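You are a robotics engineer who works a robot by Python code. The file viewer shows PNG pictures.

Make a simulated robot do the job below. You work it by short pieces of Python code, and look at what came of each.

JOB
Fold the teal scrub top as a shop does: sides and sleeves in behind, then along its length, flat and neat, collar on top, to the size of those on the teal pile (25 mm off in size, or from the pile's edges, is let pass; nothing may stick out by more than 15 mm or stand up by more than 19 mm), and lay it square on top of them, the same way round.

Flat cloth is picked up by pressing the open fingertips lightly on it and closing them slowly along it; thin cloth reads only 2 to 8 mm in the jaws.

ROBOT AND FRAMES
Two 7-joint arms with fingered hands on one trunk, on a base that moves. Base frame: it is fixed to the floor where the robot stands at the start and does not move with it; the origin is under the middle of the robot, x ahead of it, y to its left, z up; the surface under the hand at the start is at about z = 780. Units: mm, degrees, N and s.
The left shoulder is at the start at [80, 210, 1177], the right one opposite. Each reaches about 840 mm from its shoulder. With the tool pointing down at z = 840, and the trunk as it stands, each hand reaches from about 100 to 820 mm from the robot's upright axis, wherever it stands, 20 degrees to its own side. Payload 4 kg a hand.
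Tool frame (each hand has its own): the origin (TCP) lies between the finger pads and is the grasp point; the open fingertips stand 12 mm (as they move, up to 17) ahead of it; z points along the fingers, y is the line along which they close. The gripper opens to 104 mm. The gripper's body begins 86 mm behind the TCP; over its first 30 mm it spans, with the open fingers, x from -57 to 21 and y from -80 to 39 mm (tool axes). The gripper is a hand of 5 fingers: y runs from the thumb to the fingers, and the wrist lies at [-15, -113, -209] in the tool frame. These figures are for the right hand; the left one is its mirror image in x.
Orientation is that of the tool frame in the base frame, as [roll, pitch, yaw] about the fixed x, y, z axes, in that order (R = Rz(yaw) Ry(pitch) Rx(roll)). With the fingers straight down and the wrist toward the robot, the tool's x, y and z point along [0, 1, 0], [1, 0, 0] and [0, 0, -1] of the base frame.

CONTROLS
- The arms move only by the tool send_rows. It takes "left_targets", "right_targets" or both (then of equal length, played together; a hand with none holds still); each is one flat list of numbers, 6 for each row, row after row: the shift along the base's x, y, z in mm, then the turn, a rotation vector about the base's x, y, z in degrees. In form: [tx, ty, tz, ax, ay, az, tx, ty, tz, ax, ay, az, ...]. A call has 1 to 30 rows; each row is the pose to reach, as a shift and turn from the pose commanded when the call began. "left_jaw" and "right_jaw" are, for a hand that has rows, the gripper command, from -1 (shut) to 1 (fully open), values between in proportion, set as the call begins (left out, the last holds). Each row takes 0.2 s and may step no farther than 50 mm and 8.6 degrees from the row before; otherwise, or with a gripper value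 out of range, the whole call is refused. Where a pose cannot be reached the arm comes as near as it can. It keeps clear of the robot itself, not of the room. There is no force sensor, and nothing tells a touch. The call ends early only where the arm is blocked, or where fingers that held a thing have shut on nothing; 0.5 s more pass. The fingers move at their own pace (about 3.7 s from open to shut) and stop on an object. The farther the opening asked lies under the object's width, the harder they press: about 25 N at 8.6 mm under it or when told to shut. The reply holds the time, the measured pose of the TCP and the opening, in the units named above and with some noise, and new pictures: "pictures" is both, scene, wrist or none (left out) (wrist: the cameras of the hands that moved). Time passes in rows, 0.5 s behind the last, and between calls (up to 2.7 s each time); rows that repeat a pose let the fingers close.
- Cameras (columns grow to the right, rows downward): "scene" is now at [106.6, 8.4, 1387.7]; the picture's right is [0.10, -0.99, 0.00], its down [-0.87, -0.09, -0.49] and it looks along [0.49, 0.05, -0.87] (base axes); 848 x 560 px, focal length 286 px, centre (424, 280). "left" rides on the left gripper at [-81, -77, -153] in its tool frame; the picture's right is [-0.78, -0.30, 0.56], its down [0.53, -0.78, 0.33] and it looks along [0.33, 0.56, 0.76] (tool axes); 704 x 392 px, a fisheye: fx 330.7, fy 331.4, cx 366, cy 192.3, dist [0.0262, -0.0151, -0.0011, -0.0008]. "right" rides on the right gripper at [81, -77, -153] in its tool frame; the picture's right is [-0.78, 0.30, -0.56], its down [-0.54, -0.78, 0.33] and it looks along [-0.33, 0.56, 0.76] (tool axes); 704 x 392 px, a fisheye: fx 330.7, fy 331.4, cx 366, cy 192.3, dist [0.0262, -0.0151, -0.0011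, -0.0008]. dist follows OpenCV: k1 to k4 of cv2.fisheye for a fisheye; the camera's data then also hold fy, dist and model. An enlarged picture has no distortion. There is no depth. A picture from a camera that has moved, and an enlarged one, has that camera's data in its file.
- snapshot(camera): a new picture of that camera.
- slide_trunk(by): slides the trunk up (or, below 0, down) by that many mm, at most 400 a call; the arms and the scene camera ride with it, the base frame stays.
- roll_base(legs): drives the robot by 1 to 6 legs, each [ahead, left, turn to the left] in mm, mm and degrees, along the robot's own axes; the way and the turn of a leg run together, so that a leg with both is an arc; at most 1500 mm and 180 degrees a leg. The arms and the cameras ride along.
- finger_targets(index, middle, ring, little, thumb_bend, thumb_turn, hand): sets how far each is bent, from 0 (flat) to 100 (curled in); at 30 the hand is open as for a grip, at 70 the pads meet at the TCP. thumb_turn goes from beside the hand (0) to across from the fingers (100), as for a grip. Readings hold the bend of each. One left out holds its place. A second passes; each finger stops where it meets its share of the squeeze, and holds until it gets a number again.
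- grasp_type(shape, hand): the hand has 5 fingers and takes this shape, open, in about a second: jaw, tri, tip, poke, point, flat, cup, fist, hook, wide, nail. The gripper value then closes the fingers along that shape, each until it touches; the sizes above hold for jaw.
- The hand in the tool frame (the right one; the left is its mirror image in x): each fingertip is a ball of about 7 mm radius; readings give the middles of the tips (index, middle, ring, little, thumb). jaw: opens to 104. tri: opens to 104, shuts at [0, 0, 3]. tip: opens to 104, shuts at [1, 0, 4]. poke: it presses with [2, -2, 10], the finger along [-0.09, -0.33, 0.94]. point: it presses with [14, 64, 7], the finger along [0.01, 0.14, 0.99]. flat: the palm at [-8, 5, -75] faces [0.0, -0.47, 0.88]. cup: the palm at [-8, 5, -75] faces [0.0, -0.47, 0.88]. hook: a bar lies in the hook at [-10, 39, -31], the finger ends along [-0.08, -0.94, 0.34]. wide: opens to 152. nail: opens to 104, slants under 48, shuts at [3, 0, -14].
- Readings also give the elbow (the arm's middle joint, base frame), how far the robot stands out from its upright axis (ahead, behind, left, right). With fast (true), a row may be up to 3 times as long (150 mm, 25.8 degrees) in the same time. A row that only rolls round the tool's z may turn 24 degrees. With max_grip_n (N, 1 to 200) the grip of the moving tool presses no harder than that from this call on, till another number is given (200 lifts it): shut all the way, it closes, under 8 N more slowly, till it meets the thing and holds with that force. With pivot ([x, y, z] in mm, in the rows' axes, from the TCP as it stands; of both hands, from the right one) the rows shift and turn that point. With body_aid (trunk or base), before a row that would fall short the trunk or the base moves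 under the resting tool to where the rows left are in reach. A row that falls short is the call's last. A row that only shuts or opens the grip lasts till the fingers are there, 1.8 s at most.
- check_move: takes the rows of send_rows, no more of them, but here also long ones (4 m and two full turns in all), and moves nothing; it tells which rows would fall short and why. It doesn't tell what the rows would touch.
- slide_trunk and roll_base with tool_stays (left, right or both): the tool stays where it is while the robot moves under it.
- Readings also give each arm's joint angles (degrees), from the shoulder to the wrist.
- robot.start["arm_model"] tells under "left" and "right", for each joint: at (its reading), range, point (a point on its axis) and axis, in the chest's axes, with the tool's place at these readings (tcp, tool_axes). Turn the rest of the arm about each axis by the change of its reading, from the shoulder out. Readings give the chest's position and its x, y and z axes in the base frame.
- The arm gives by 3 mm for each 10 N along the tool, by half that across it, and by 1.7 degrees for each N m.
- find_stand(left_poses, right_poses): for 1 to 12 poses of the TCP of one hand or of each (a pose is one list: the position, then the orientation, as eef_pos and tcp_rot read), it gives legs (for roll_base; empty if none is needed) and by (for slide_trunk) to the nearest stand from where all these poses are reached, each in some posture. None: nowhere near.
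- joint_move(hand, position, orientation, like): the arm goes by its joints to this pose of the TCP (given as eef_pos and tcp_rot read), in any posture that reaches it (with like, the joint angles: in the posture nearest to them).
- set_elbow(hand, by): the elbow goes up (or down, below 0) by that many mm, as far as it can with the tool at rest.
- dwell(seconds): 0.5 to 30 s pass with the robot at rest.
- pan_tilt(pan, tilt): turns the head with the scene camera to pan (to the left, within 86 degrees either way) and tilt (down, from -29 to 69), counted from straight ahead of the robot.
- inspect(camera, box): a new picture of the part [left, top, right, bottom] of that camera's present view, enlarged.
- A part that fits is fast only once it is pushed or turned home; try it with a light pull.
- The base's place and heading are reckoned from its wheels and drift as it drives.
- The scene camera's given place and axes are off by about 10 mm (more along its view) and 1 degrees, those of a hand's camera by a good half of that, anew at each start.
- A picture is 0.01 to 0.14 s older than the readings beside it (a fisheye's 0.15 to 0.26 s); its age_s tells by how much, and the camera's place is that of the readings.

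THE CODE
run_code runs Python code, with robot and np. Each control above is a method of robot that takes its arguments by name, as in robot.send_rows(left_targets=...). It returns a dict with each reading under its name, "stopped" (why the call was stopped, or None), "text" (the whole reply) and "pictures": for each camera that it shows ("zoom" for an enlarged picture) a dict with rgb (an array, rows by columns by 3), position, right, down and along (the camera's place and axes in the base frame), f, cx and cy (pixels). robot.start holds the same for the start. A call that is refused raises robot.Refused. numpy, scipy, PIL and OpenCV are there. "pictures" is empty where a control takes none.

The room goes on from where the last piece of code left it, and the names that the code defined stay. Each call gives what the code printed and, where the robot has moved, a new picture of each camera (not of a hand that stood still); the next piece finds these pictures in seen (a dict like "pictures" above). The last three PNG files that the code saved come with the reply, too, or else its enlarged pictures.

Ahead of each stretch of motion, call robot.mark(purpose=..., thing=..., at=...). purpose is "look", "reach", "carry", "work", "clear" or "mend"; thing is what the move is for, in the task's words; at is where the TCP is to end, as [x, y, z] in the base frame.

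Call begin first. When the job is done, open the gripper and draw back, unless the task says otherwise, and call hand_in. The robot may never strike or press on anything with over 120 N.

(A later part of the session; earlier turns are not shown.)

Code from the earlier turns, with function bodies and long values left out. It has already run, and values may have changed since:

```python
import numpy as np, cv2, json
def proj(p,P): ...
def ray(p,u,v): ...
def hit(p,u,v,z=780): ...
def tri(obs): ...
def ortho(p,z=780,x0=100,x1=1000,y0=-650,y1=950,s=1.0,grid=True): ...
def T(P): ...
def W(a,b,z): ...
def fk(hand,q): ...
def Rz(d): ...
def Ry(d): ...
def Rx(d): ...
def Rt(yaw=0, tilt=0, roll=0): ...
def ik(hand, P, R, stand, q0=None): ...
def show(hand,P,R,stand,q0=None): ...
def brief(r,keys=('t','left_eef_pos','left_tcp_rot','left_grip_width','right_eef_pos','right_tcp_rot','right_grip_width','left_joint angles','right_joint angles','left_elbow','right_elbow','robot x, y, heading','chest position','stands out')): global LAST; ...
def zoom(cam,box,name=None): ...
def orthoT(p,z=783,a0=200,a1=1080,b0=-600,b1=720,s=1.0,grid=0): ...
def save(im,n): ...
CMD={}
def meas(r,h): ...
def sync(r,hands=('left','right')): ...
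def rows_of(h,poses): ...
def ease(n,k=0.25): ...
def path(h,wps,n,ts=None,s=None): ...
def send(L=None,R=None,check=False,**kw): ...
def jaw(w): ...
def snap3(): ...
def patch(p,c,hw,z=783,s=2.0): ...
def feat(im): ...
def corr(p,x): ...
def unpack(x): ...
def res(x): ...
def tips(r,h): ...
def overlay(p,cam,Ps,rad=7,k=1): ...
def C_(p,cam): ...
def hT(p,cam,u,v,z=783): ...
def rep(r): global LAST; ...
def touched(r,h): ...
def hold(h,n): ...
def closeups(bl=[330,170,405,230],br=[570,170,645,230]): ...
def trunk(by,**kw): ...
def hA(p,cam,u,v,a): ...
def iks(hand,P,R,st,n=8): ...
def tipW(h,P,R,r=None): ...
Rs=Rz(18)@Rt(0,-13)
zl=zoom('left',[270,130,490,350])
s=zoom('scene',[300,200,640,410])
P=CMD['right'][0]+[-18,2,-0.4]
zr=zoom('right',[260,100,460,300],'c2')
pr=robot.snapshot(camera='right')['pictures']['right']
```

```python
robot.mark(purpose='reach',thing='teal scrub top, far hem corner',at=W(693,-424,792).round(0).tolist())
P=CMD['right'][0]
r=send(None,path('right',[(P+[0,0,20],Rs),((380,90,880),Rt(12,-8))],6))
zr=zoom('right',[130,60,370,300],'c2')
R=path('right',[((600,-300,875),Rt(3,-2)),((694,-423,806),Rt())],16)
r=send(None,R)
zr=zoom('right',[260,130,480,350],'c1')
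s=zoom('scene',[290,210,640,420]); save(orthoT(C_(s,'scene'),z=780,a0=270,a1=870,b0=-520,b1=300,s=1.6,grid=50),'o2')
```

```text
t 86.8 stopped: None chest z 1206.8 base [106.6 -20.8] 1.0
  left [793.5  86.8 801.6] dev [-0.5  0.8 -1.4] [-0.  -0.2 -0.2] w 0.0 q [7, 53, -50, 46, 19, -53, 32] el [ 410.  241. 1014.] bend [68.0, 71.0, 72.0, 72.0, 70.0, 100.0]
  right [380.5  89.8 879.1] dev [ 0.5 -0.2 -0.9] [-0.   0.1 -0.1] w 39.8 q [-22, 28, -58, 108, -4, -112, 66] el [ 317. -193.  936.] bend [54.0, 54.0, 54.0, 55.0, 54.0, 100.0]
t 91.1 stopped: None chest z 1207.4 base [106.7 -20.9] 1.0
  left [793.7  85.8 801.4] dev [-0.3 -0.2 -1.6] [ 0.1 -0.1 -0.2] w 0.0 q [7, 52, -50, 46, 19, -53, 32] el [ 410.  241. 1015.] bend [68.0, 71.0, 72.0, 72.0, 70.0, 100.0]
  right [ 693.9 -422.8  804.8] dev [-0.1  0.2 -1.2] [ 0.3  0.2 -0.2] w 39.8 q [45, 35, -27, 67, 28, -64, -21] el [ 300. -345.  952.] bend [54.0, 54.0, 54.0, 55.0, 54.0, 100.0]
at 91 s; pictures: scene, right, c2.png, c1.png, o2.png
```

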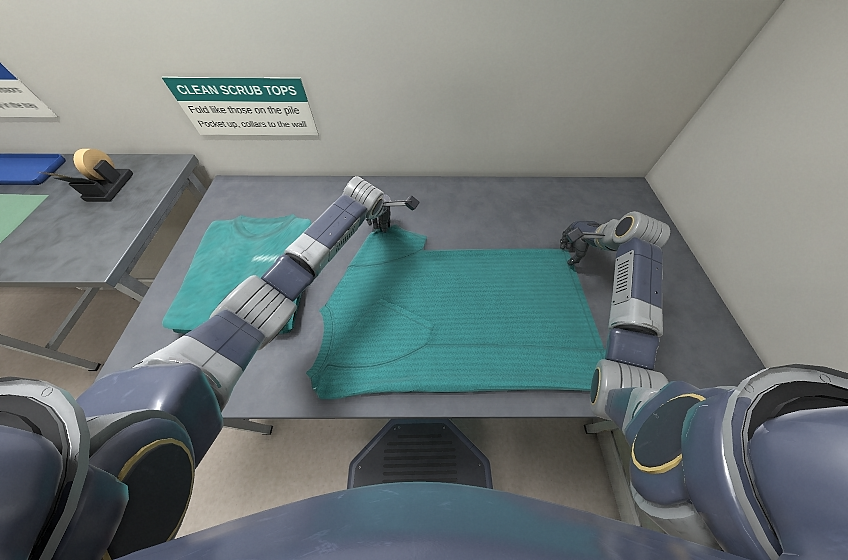

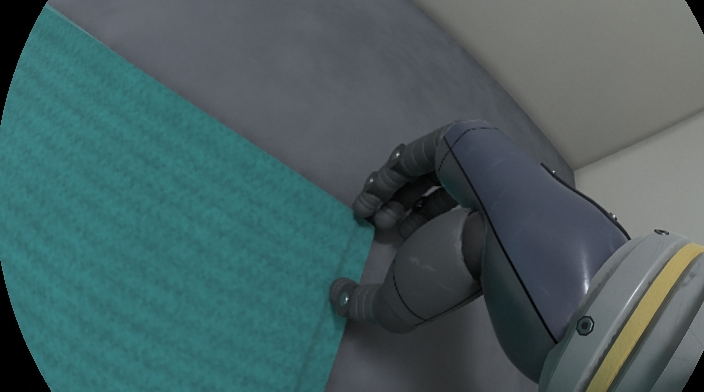

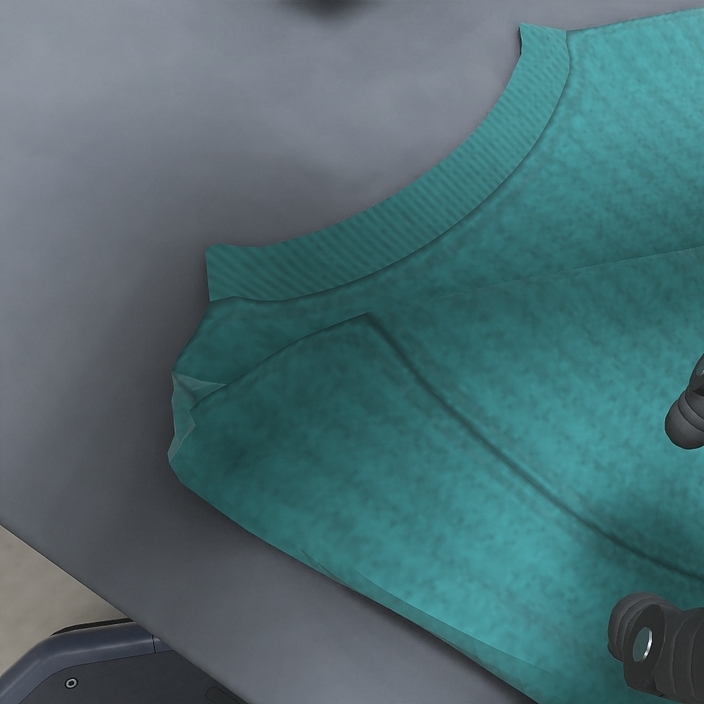

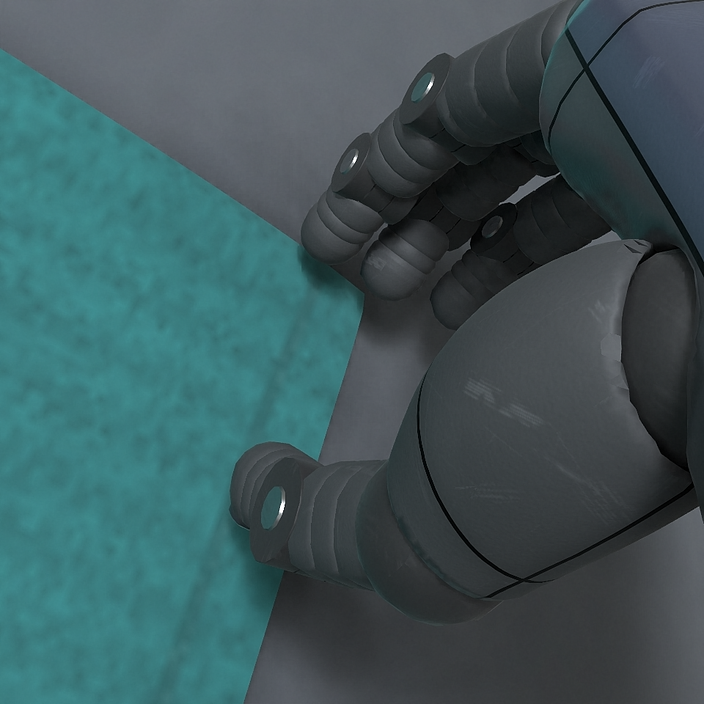

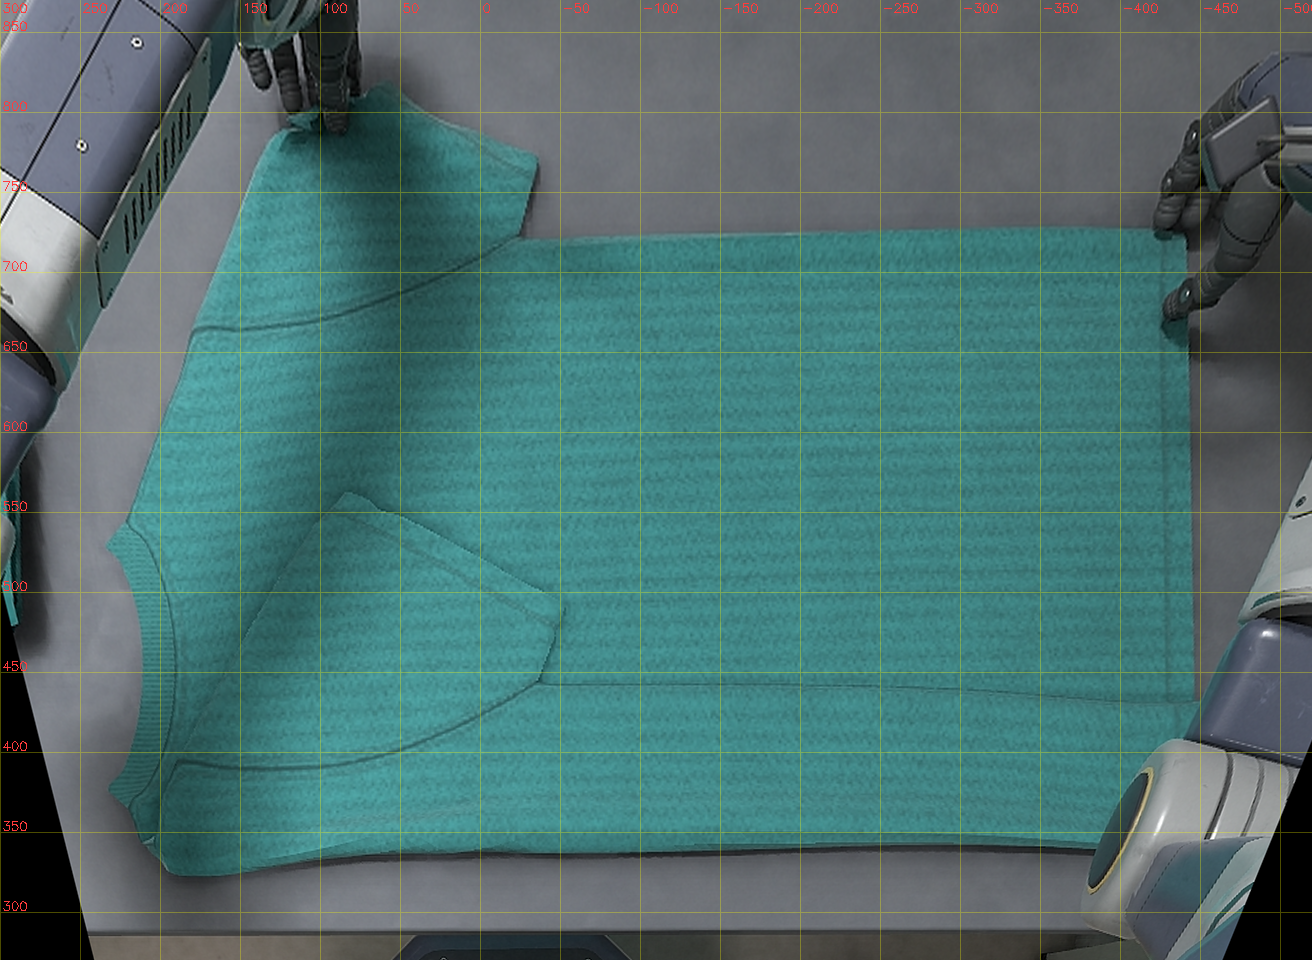

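```python
r=send(None,path('right',[((691,-414,800),Rt()),((691,-414,791.3),Rt())],4))
L=path('left',[((820,92,804),Rt())],8)
r=send(L,hold('right',8),right_jaw=-1)
zr=zoom('right',[260,130,480,350],'c1')
s=zoom('scene',[290,205,640,415]); save(orthoT(C_(s,'scene'),z=780,a0=270,a1=870,b0=-520,b1=300,s=1.6,grid=50),'o2')
```

```text
t 92.3 stopped: None chest z 1207.5 base [106.6 -20.8] 1.0
  left [793.2  86.2 801.8] dev [-0.8  0.2 -1.2] [ 0.1 -0.2 -0.2] w 0.0 q [7, 52, -50, 46, 19, -53, 32] el [ 410.  241. 1015.] bend [68.0, 71.0, 72.0, 72.0, 70.0, 100.0]
  right [ 690.6 -413.6  793. ] dev [-0.4  0.4  1.7] [ 0.2  0.1 -0.2] w 40.2 q [45, 33, -27, 67, 27, -62, -21] el [ 294. -338.  947.] bend [55.0, 55.0, 54.0, 55.0, 54.0, 100.0]
t 94.3 stopped: None chest z 1207.4 base [106.7 -20.9] 1.0
  left [819.   92.1 803. ] dev [-1.   0.1 -1. ] [-0.  -0.1 -0.2] w 0.0 q [4, 57, -48, 35, 22, -49, 28] el [ 427.  227. 1034.] bend [68.0, 71.0, 72.0, 72.0, 70.0, 100.0]
  right [ 691.7 -413.2  793.5] dev [0.7 0.8 2.2] [ 0.1  0.1 -0.2] w 0.0 q [44, 34, -27, 67, 27, -62, -21] el [ 295. -339.  948.] bend [70.0, 71.0, 72.0, 72.0, 67.0, 100.0]
at 95 s; pictures: scene, right, left, c1.png, o2.png
```

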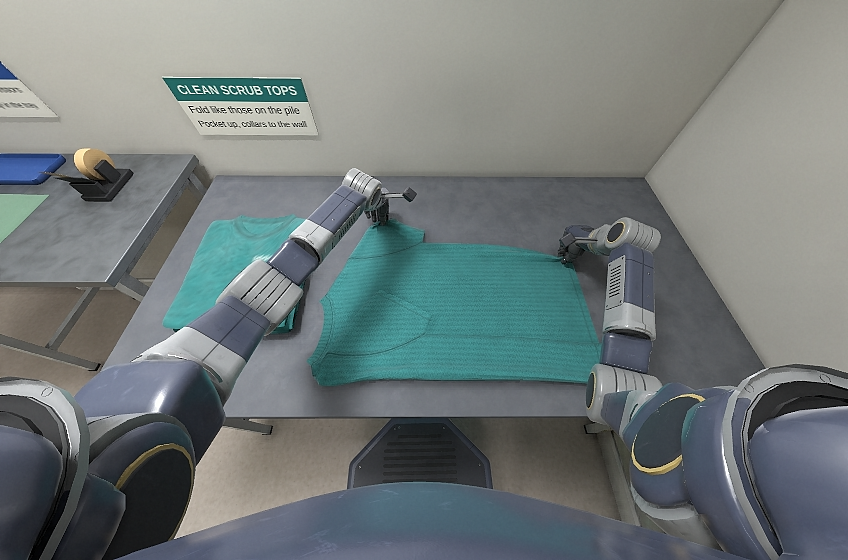

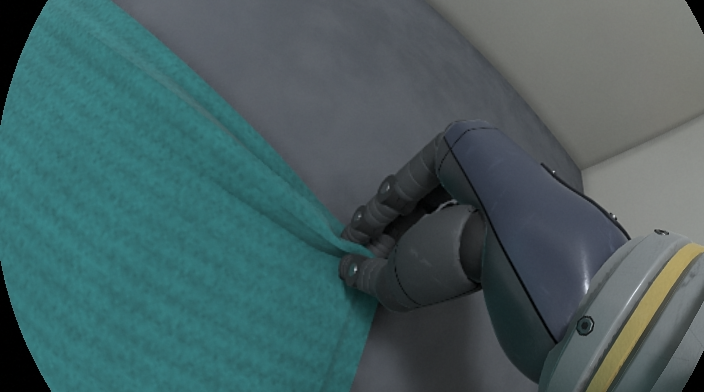

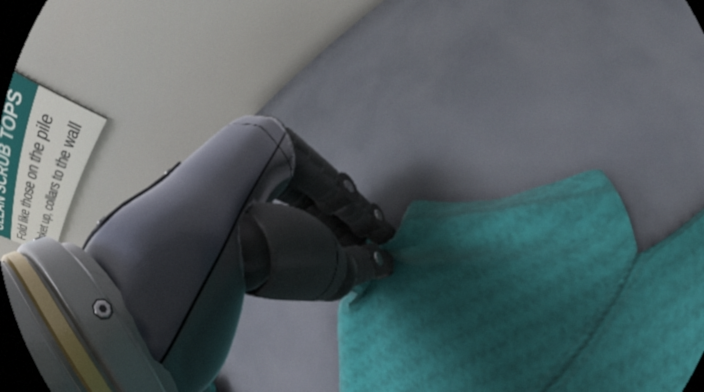

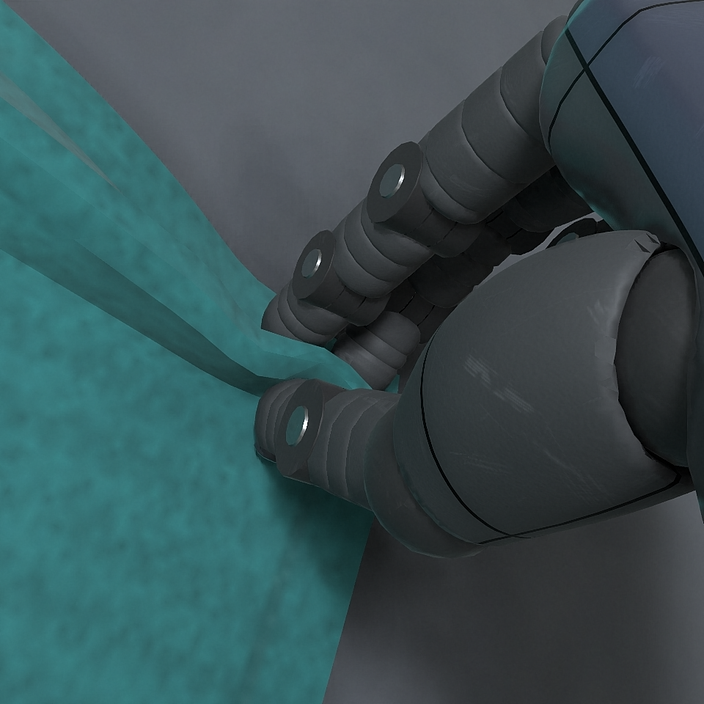

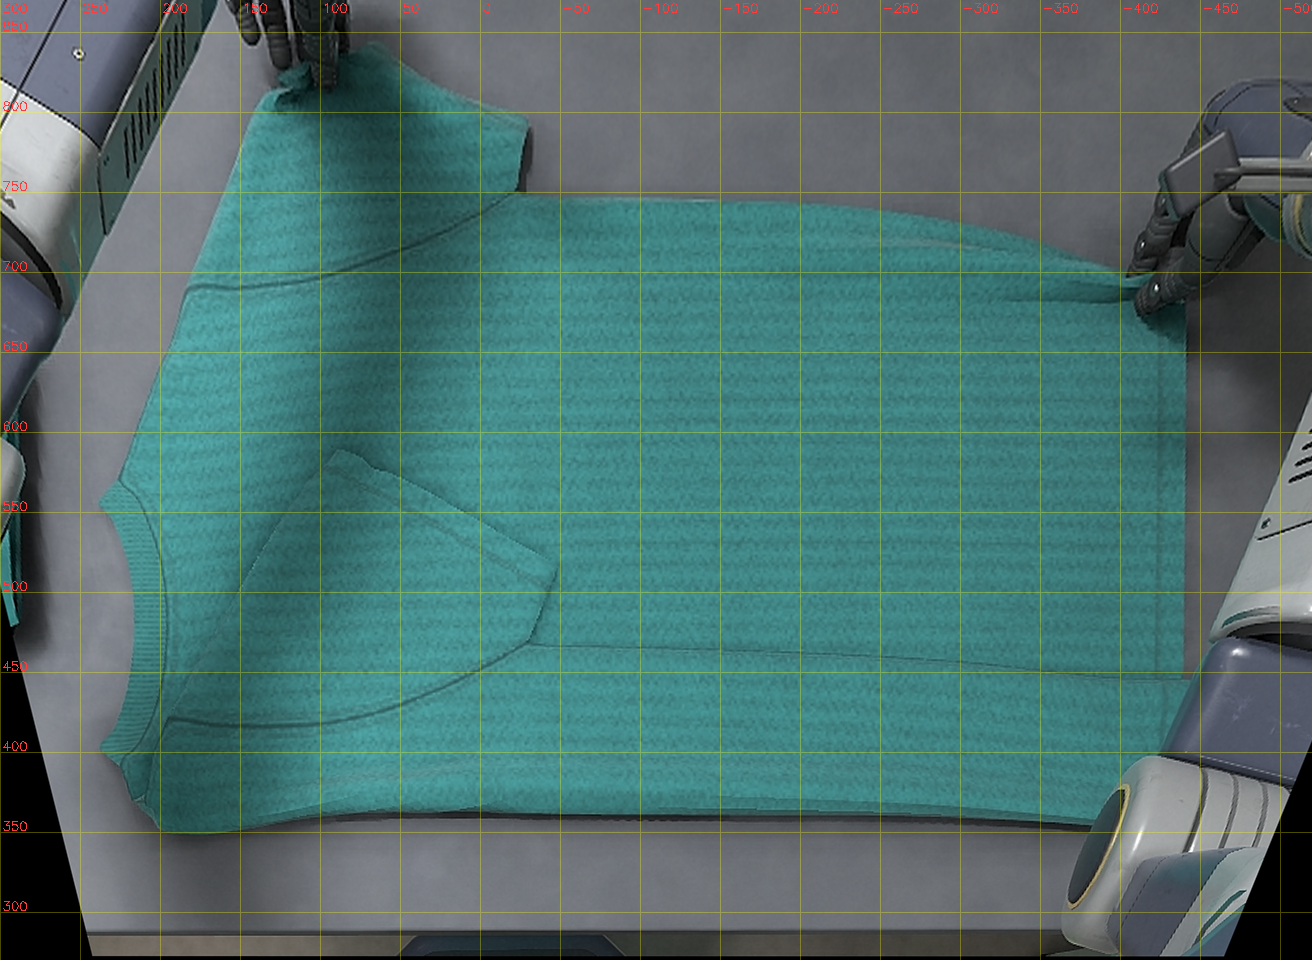

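```python
M=637.
robot.mark(purpose='work',thing='teal scrub top: fold the second side and sleeve in',at=W(469,92,805).round(0).tolist())
def arc(th,Rr,b,tilt,k=0.94,z0=799):
    t=np.radians(th); return (np.array([M+Rr*np.cos(t),b,z0+k*Rr*np.sin(t)]),Rt(0,tilt))
n=22; ths=150*ease(n)
L=[arc(t,182-10*t/180,92+1*t/180,20*t/180,z0=803) for t in ths]
R=[arc(t,54-8*t/180,-414-3*t/180,25*t/180,k=1.0,z0=794+8*min(1,t/40)) for t in ths]
c=send(L,R,check=True)
if 'every row is in reach' in c['text']:
    r=send(L,R)
    s=zoom('scene',[290,205,640,415],'c1'); save(orthoT(C_(s,'scene'),z=783,a0=270,a1=870,b0=-520,b1=300,s=1.6,grid=50),'o2')
```

```text
every row is in reach
left fingertips at the last pose, as now bent (base frame): [[410.0, 285.0, 880.0], [401.0, 302.0, 881.0], [390.0, 313.0, 882.0], [382.0, 327.0, 896.0], [396.0, 287.0, 878.0]]
right fingertips at the last pose, as now bent (base frame): [[718.0, -120.0, 823.0], [723.0, -135.0, 823.0], [727.0, -152.0, 825.0], [732.0, -167.0, 837.0], [707.0, -132.0, 818.0]]
t 99.7 stopped: None chest z 1207.1 base [106.6 -20.8] 1.0
  left [485.4  92.  883.3] dev [-1.2 -0.8 -1.3] [-0. -0. -0.] w 0.0 q [27, -31, -43, 129, -26, -51, 6] el [ 30. 125. 958.] bend [68.0, 71.0, 72.0, 72.0, 70.0, 100.0]
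  right [ 595.3 -416.7  824.9] dev [-0.7 -0.2 -0.8] [ 0.3  0.3 -0.2] w 0.0 q [63, 6, -22, 95, 42, -58, -48] el [ 192. -244.  907.] bend [68.0, 71.0, 72.0, 72.0, 69.0, 100.0]
at 100 s; pictures: scene, right, left, c1.png, o2.png
```

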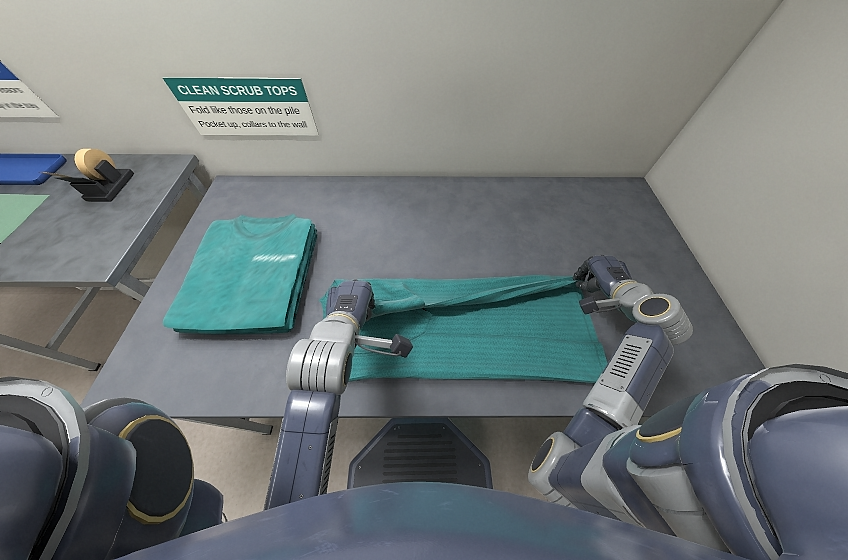

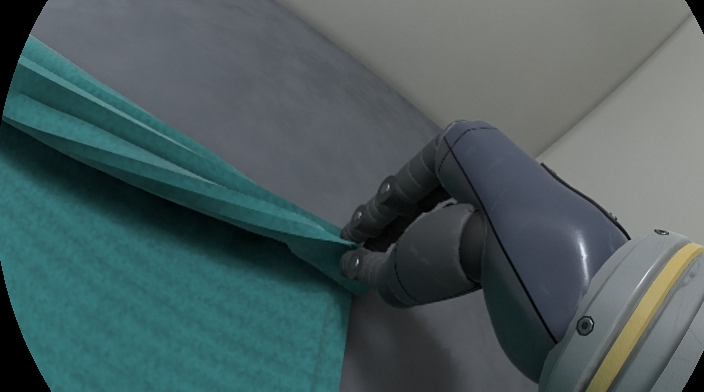

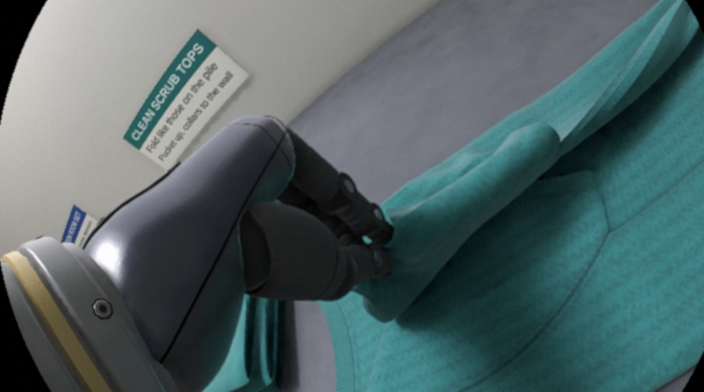

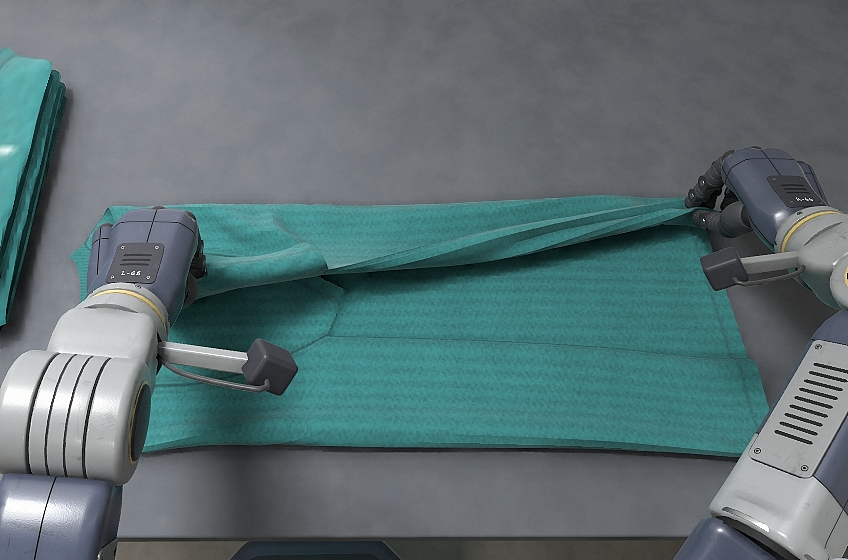

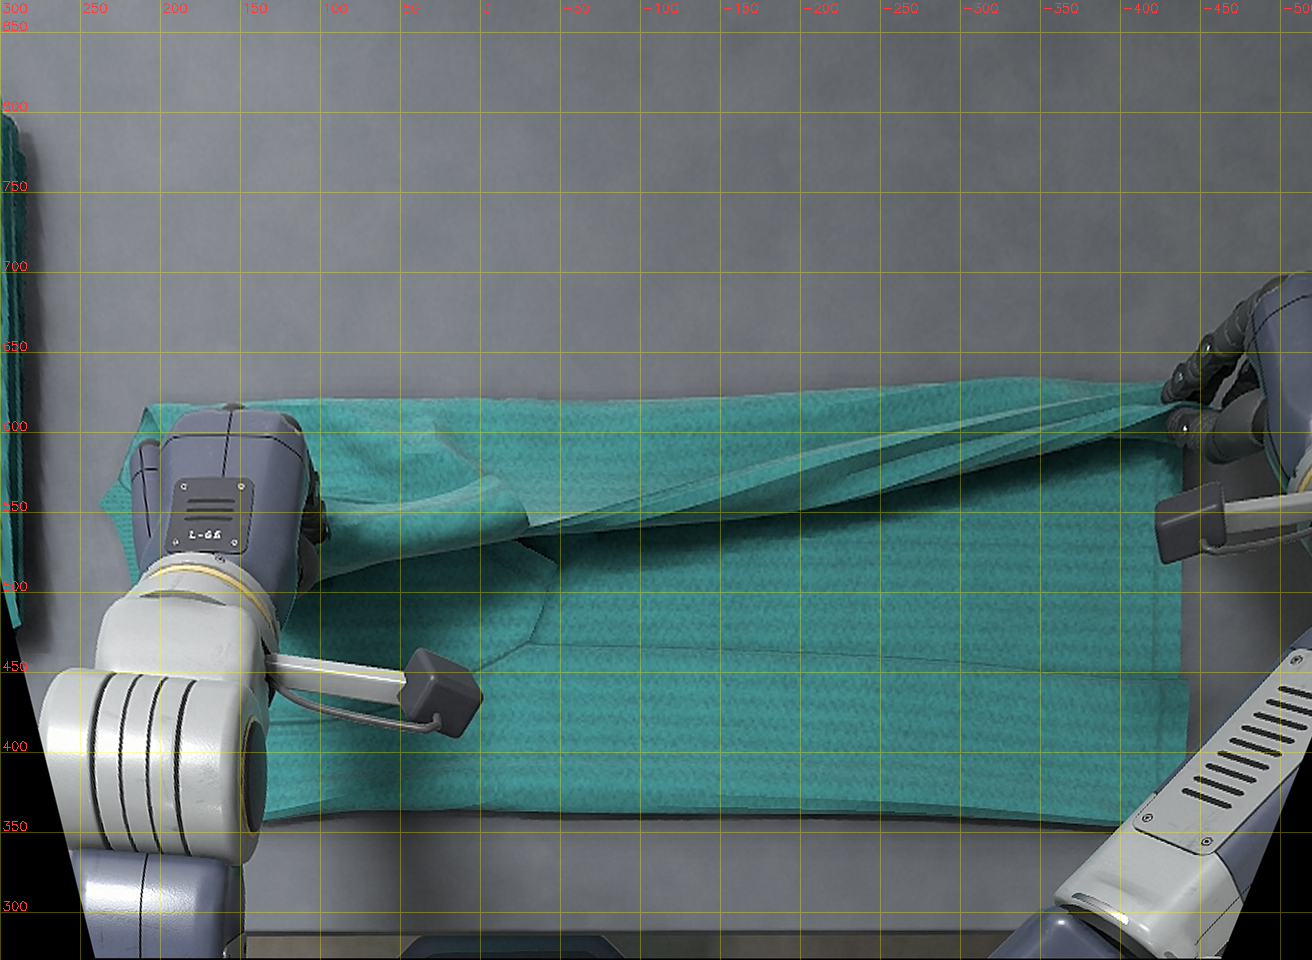

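```python
L=path('left',[((565,93,930),Rt(0,15)),((640,93,950),Rt(0,15))],9); R=path('right',[((620,-417,835),Rt(0,20)),((640,-417,836),Rt(0,20))],9)
r=send(L,R)
s=zoom('scene',[290,195,640,405],'c1')
```

```text
t 102.2 stopped: None chest z 1207.2 base [106.6 -20.8] 1.0
  left [639.3  91.9 949.4] dev [-0.7 -1.1 -0.6] [ 0.2 -0.1 -0. ] w 0.0 q [27, 29, -55, 110, -3, -81, 33] el [299. 270. 940.] bend [68.0, 71.0, 72.0, 72.0, 70.0, 100.0]
  right [ 640.1 -416.9  835.5] dev [ 0.1  0.1 -0.5] [ 0.3  0.2 -0.2] w 0.0 q [58, 14, -24, 89, 39, -55, -40] el [ 215. -278.  912.] bend [68.0, 71.0, 72.0, 72.0, 69.0, 100.0]
at 102 s; pictures: scene, right, left, c1.png
```

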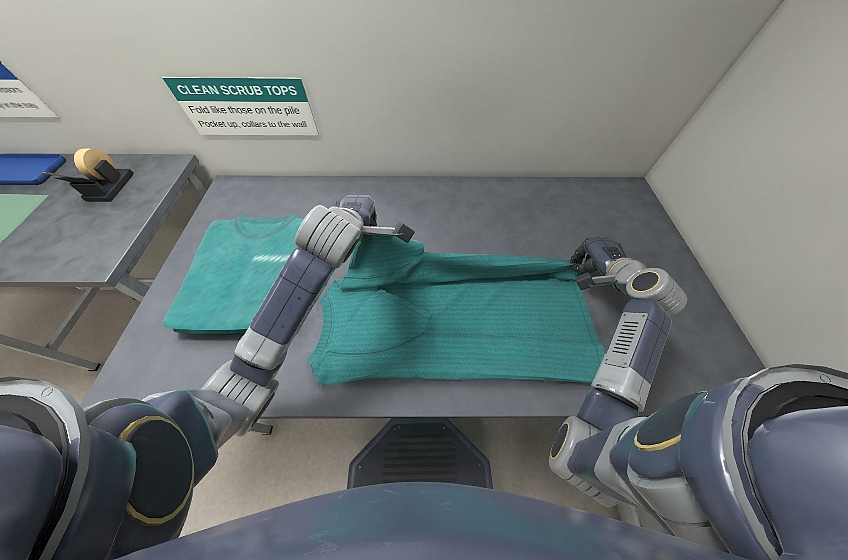

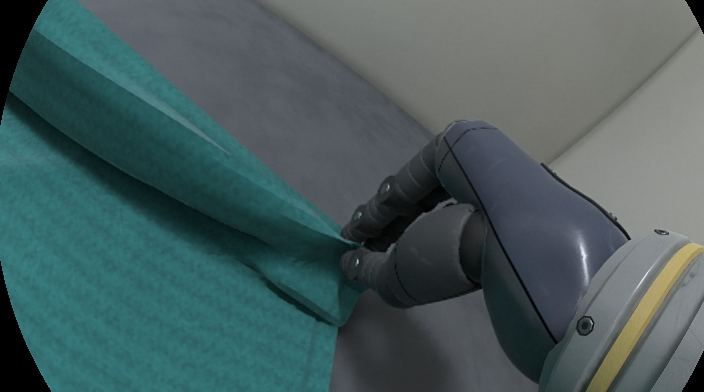

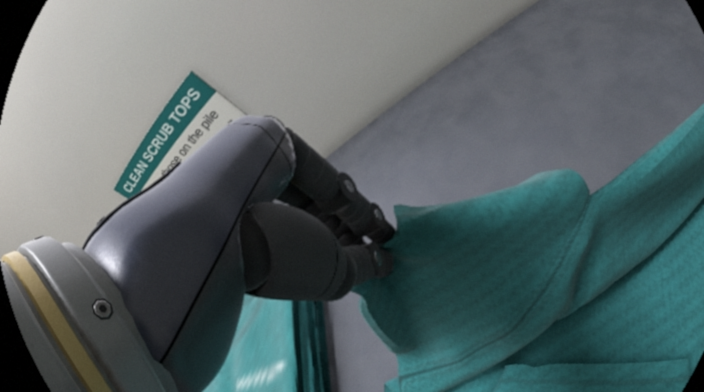

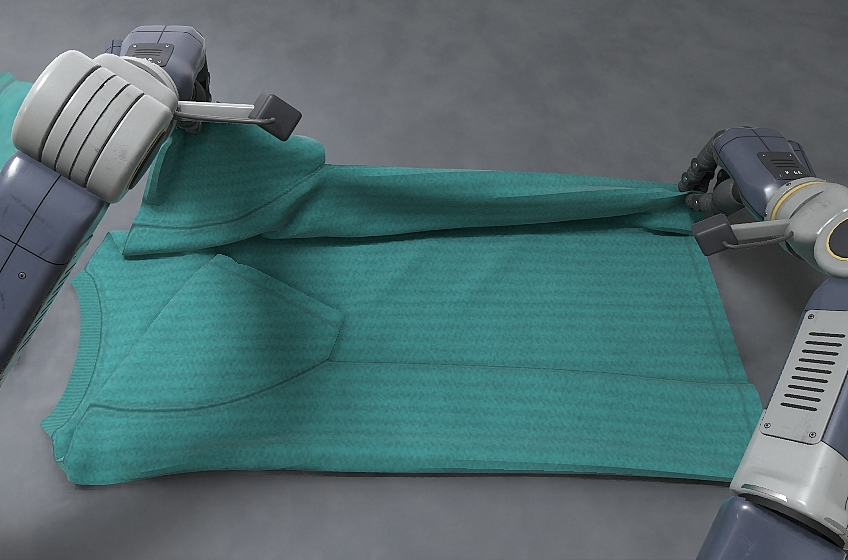

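```python
L=path('left',[((662,93,974),Rt(0,15))],4); R=path('right',[((660,-418,848),Rt(0,20))],4)
r=send(L,R)
s=zoom('scene',[290,195,640,405],'c1'); save(orthoT(C_(s,'scene'),z=781,a0=270,a1=870,b0=-520,b1=300,s=1.6,grid=50),'o2')
```

```text
t 104.5 stopped: None chest z 1207.2 base [106.6 -20.8] 1.0
  left [661.5  92.7 972.8] dev [-0.5 -0.3 -1.2] [ 0.2 -0.2 -0. ] w 0.0 q [23, 36, -51, 106, 2, -83, 34] el [330. 274. 958.] bend [68.0, 71.0, 72.0, 72.0, 70.0, 100.0]
  right [ 659.8 -417.8  847.4] dev [-0.2  0.2 -0.6] [ 0.3  0.2 -0.1] w 0.0 q [55, 18, -24, 87, 38, -55, -36] el [ 229. -294.  916.] bend [68.0, 71.0, 72.0, 72.0, 69.0, 100.0]
at 105 s; pictures: scene, right, left, c1.png, o2.png
```

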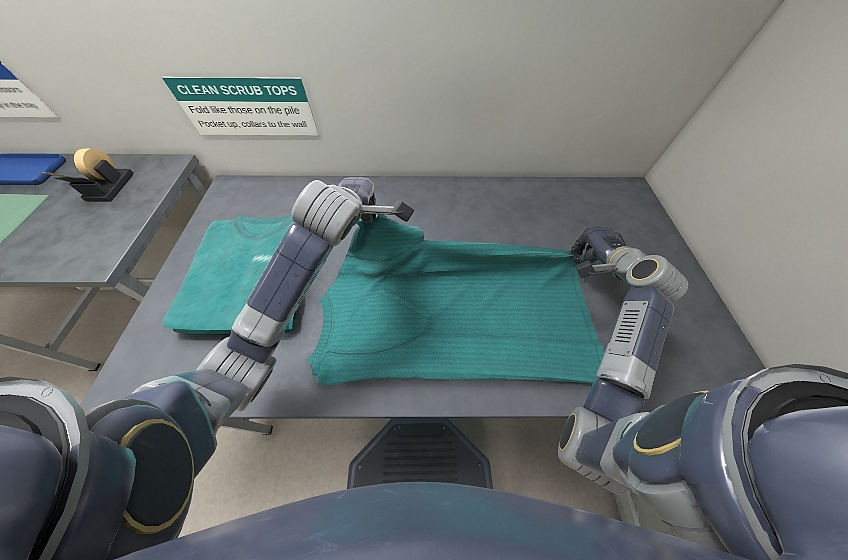

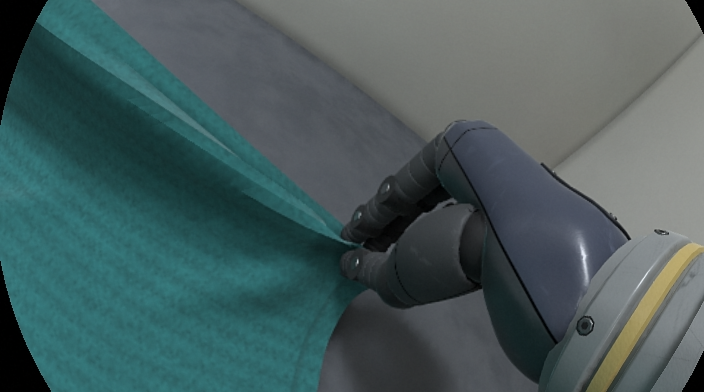

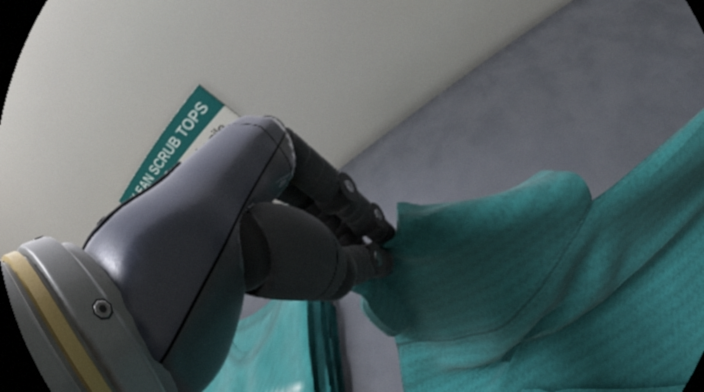

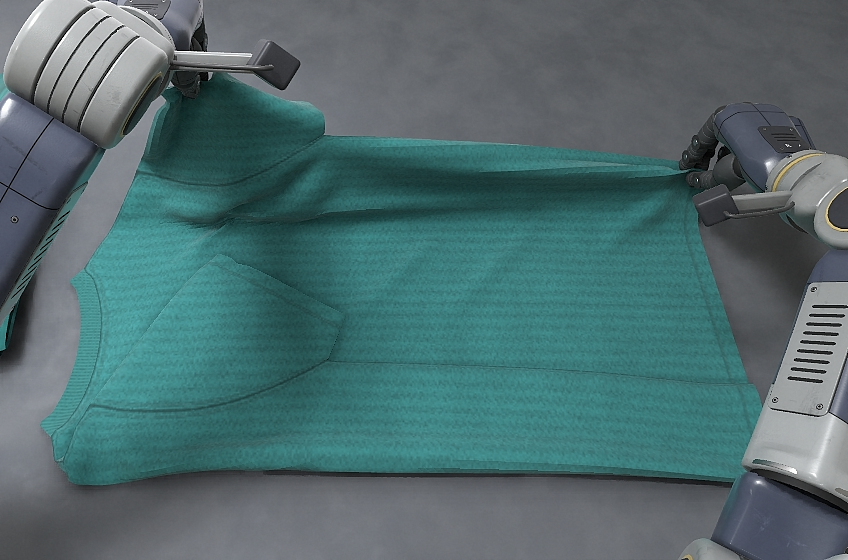

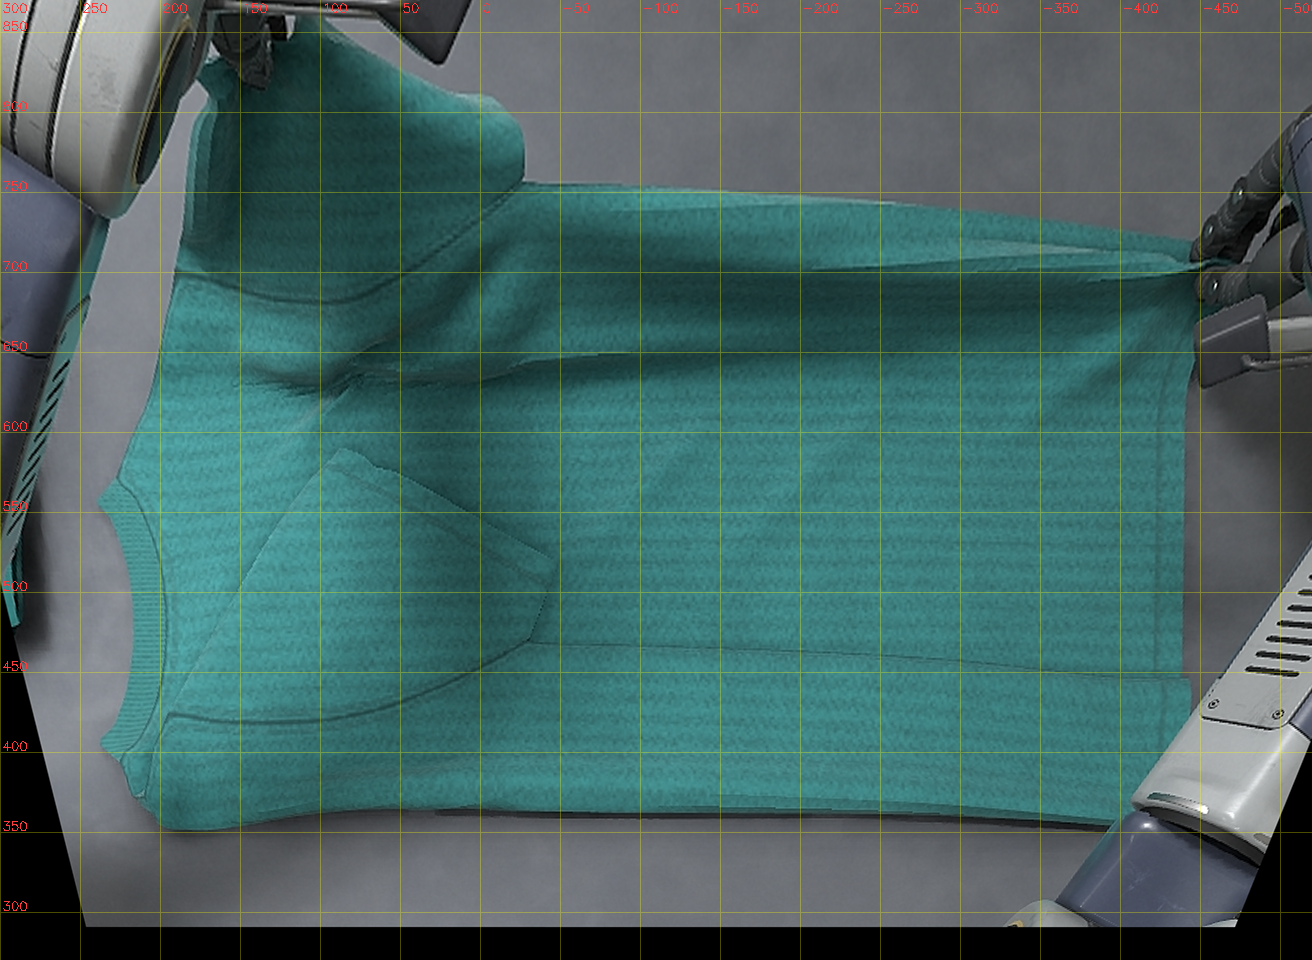

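```python
L=path('left',[((640,93,962),Rt(0,16)),((560,93,882),Rt(0,22)),((490,93,815),Rt(0,25))],16,ts=[0,.12,.58,1]); R=path('right',[((644,-418,843),Rt(0,22)),((624,-418,824),Rt(0,27)),((606,-418,807),Rt(0,30))],16,ts=[0,.12,.58,1])
c=send(L,R,check=True)
if 'every row is in reach' in c['text']:
    r=send(L,R)
    s=zoom('scene',[290,205,640,415],'c1'); save(orthoT(C_(s,'scene'),z=783,a0=270,a1=870,b0=-520,b1=300,s=1.6,grid=50),'o2')
```

```text
every row is in reach
left fingertips at the last pose, as now bent (base frame): [[414.0, 287.0, 812.0], [405.0, 304.0, 812.0], [393.0, 315.0, 813.0], [384.0, 328.0, 826.0], [400.0, 289.0, 807.0]]
right fingertips at the last pose, as now bent (base frame): [[729.0, -116.0, 805.0], [734.0, -131.0, 804.0], [737.0, -149.0, 806.0], [740.0, -165.0, 818.0], [718.0, -127.0, 798.0]]
t 108.2 stopped: None chest z 1206.8 base [106.6 -20.8] 1.0
  left [489.2  92.5 813.9] dev [-0.8 -0.5 -1.1] [ 0.3 -0.1 -0.1] w 0.0 q [23, -38, -30, 115, -28, -19, 11] el [ -2. 121. 982.] bend [67.0, 71.0, 72.0, 72.0, 70.0, 100.0]
  right [ 606.1 -418.7  806.8] dev [ 0.1 -0.7 -0.2] [ 0.3 -0.  -0.3] w 0.0 q [63, 3, -19, 88, 58, -48, -66] el [ 184. -228.  906.] bend [68.0, 71.0, 72.0, 72.0, 69.0, 100.0]
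at 108 s; pictures: scene, right, left, c1.png, o2.png
```

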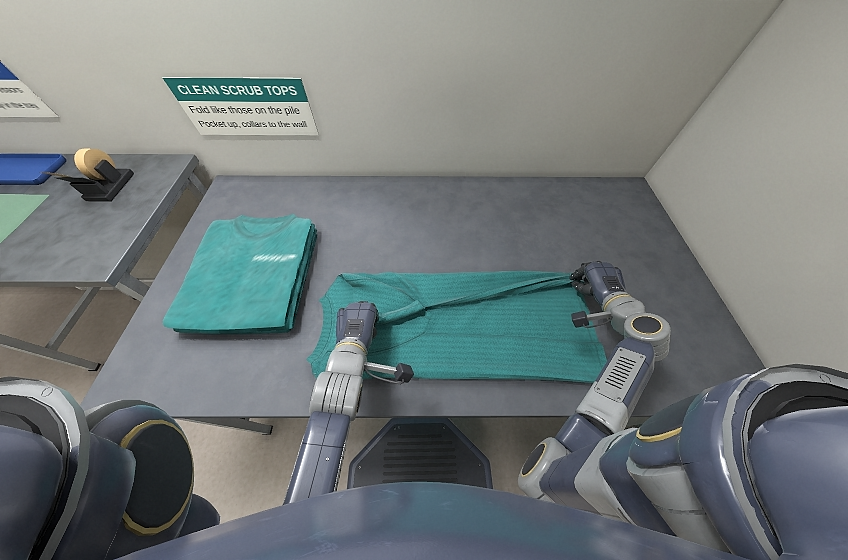

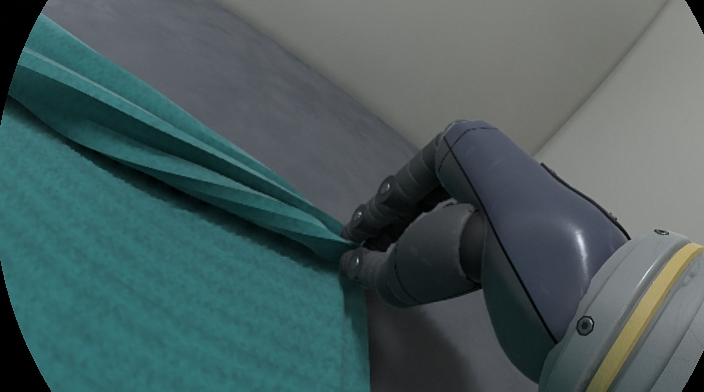

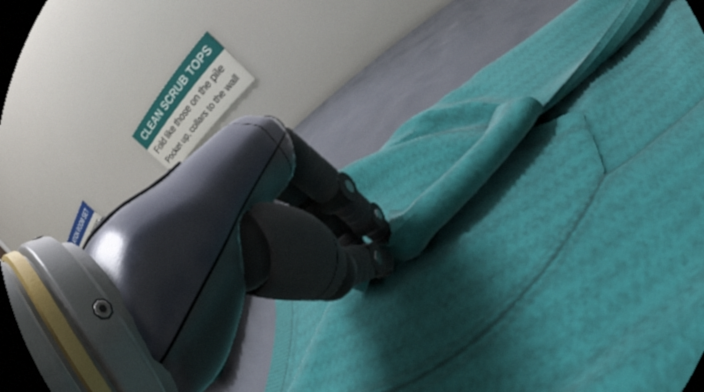

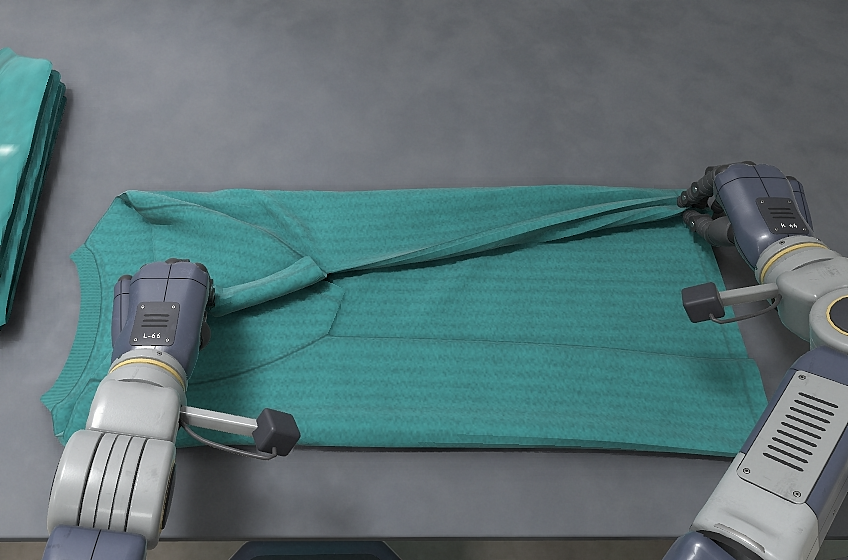

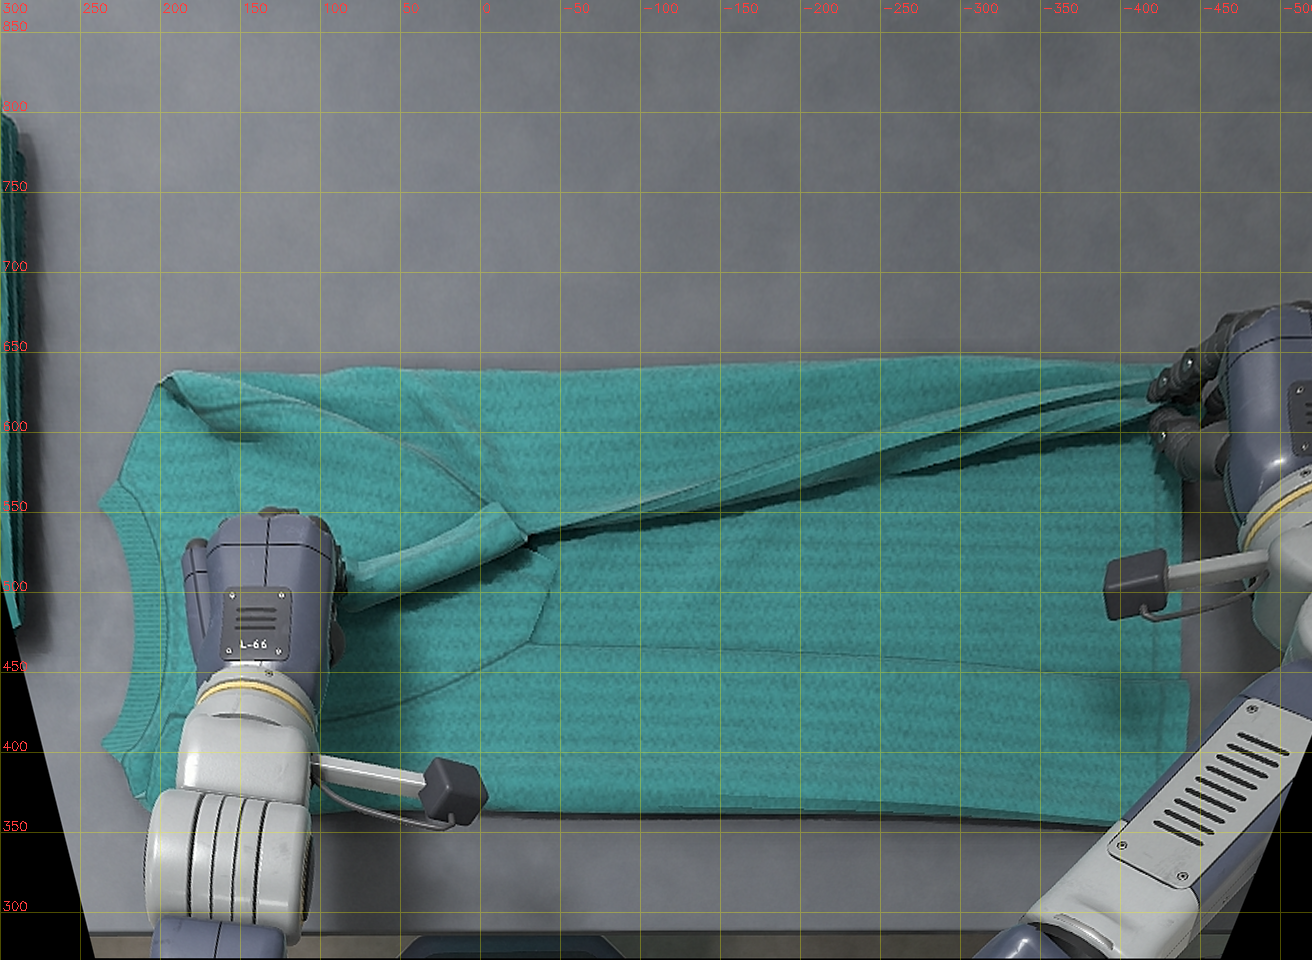

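```python
L=path('left',[((472,90,815),Rt(0,18))],4); R=path('right',[((595,-418,811),Rt(0,14))],4)
r=send(L,R)
L=path('left',[((462,90,819),Rt(0,10))],9,s=np.clip((np.arange(1,10)-4)/5,0,1)); R=path('right',[((584,-418,812),Rt(0,5))],9,s=np.clip((np.arange(1,10)-4)/5,0,1))
r=send(L,R,left_jaw=jaw(40),right_jaw=jaw(40))
zl=zoom('left',[300,70,600,340]); zr=zoom('right',[130,70,430,340])
save(np.hstack([zl['rgb'],zr['rgb']]),'c2')
s=zoom('scene',[290,205,640,415],'c1')
```

```text
t 109.9 stopped: None chest z 1206.8 base [106.7 -20.9] 1.0
  left [471.2  89.2 813.9] dev [-0.8 -0.8 -1.1] [ 0.  -0.3  0.1] w 0.0 q [22, -38, -32, 119, -27, -30, 10] el [ -4. 123. 983.] bend [68.0, 71.0, 72.0, 72.0, 70.0, 100.0]
  right [ 595.4 -418.6  810.4] dev [ 0.4 -0.6 -0.6] [-0.  -0.  -0.3] w 0.0 q [60, 9, -21, 93, 36, -61, -42] el [ 201. -258.  908.] bend [68.0, 71.0, 72.0, 72.0, 69.0, 100.0]
t 113.6 stopped: None chest z 1206.8 base [106.7 -20.9] 1.0
  left [461.6  89.3 818.3] dev [-0.4 -0.7 -0.7] [ 0.2  0.  -0. ] w 39.8 q [24, -34, -37, 122, -25, -47, 8] el [ 15. 127. 968.] bend [54.0, 55.0, 55.0, 54.0, 55.0, 100.0]
  right [ 584.3 -417.5  811.3] dev [ 0.3  0.5 -0.7] [ 0.1 -0.  -0.4] w 40.6 q [58, 14, -22, 93, 28, -70, -34] el [ 215. -276.  911.] bend [55.0, 54.0, 55.0, 54.0, 54.0, 100.0]
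at 114 s; pictures: scene, right, left, c2.png, c1.png
```

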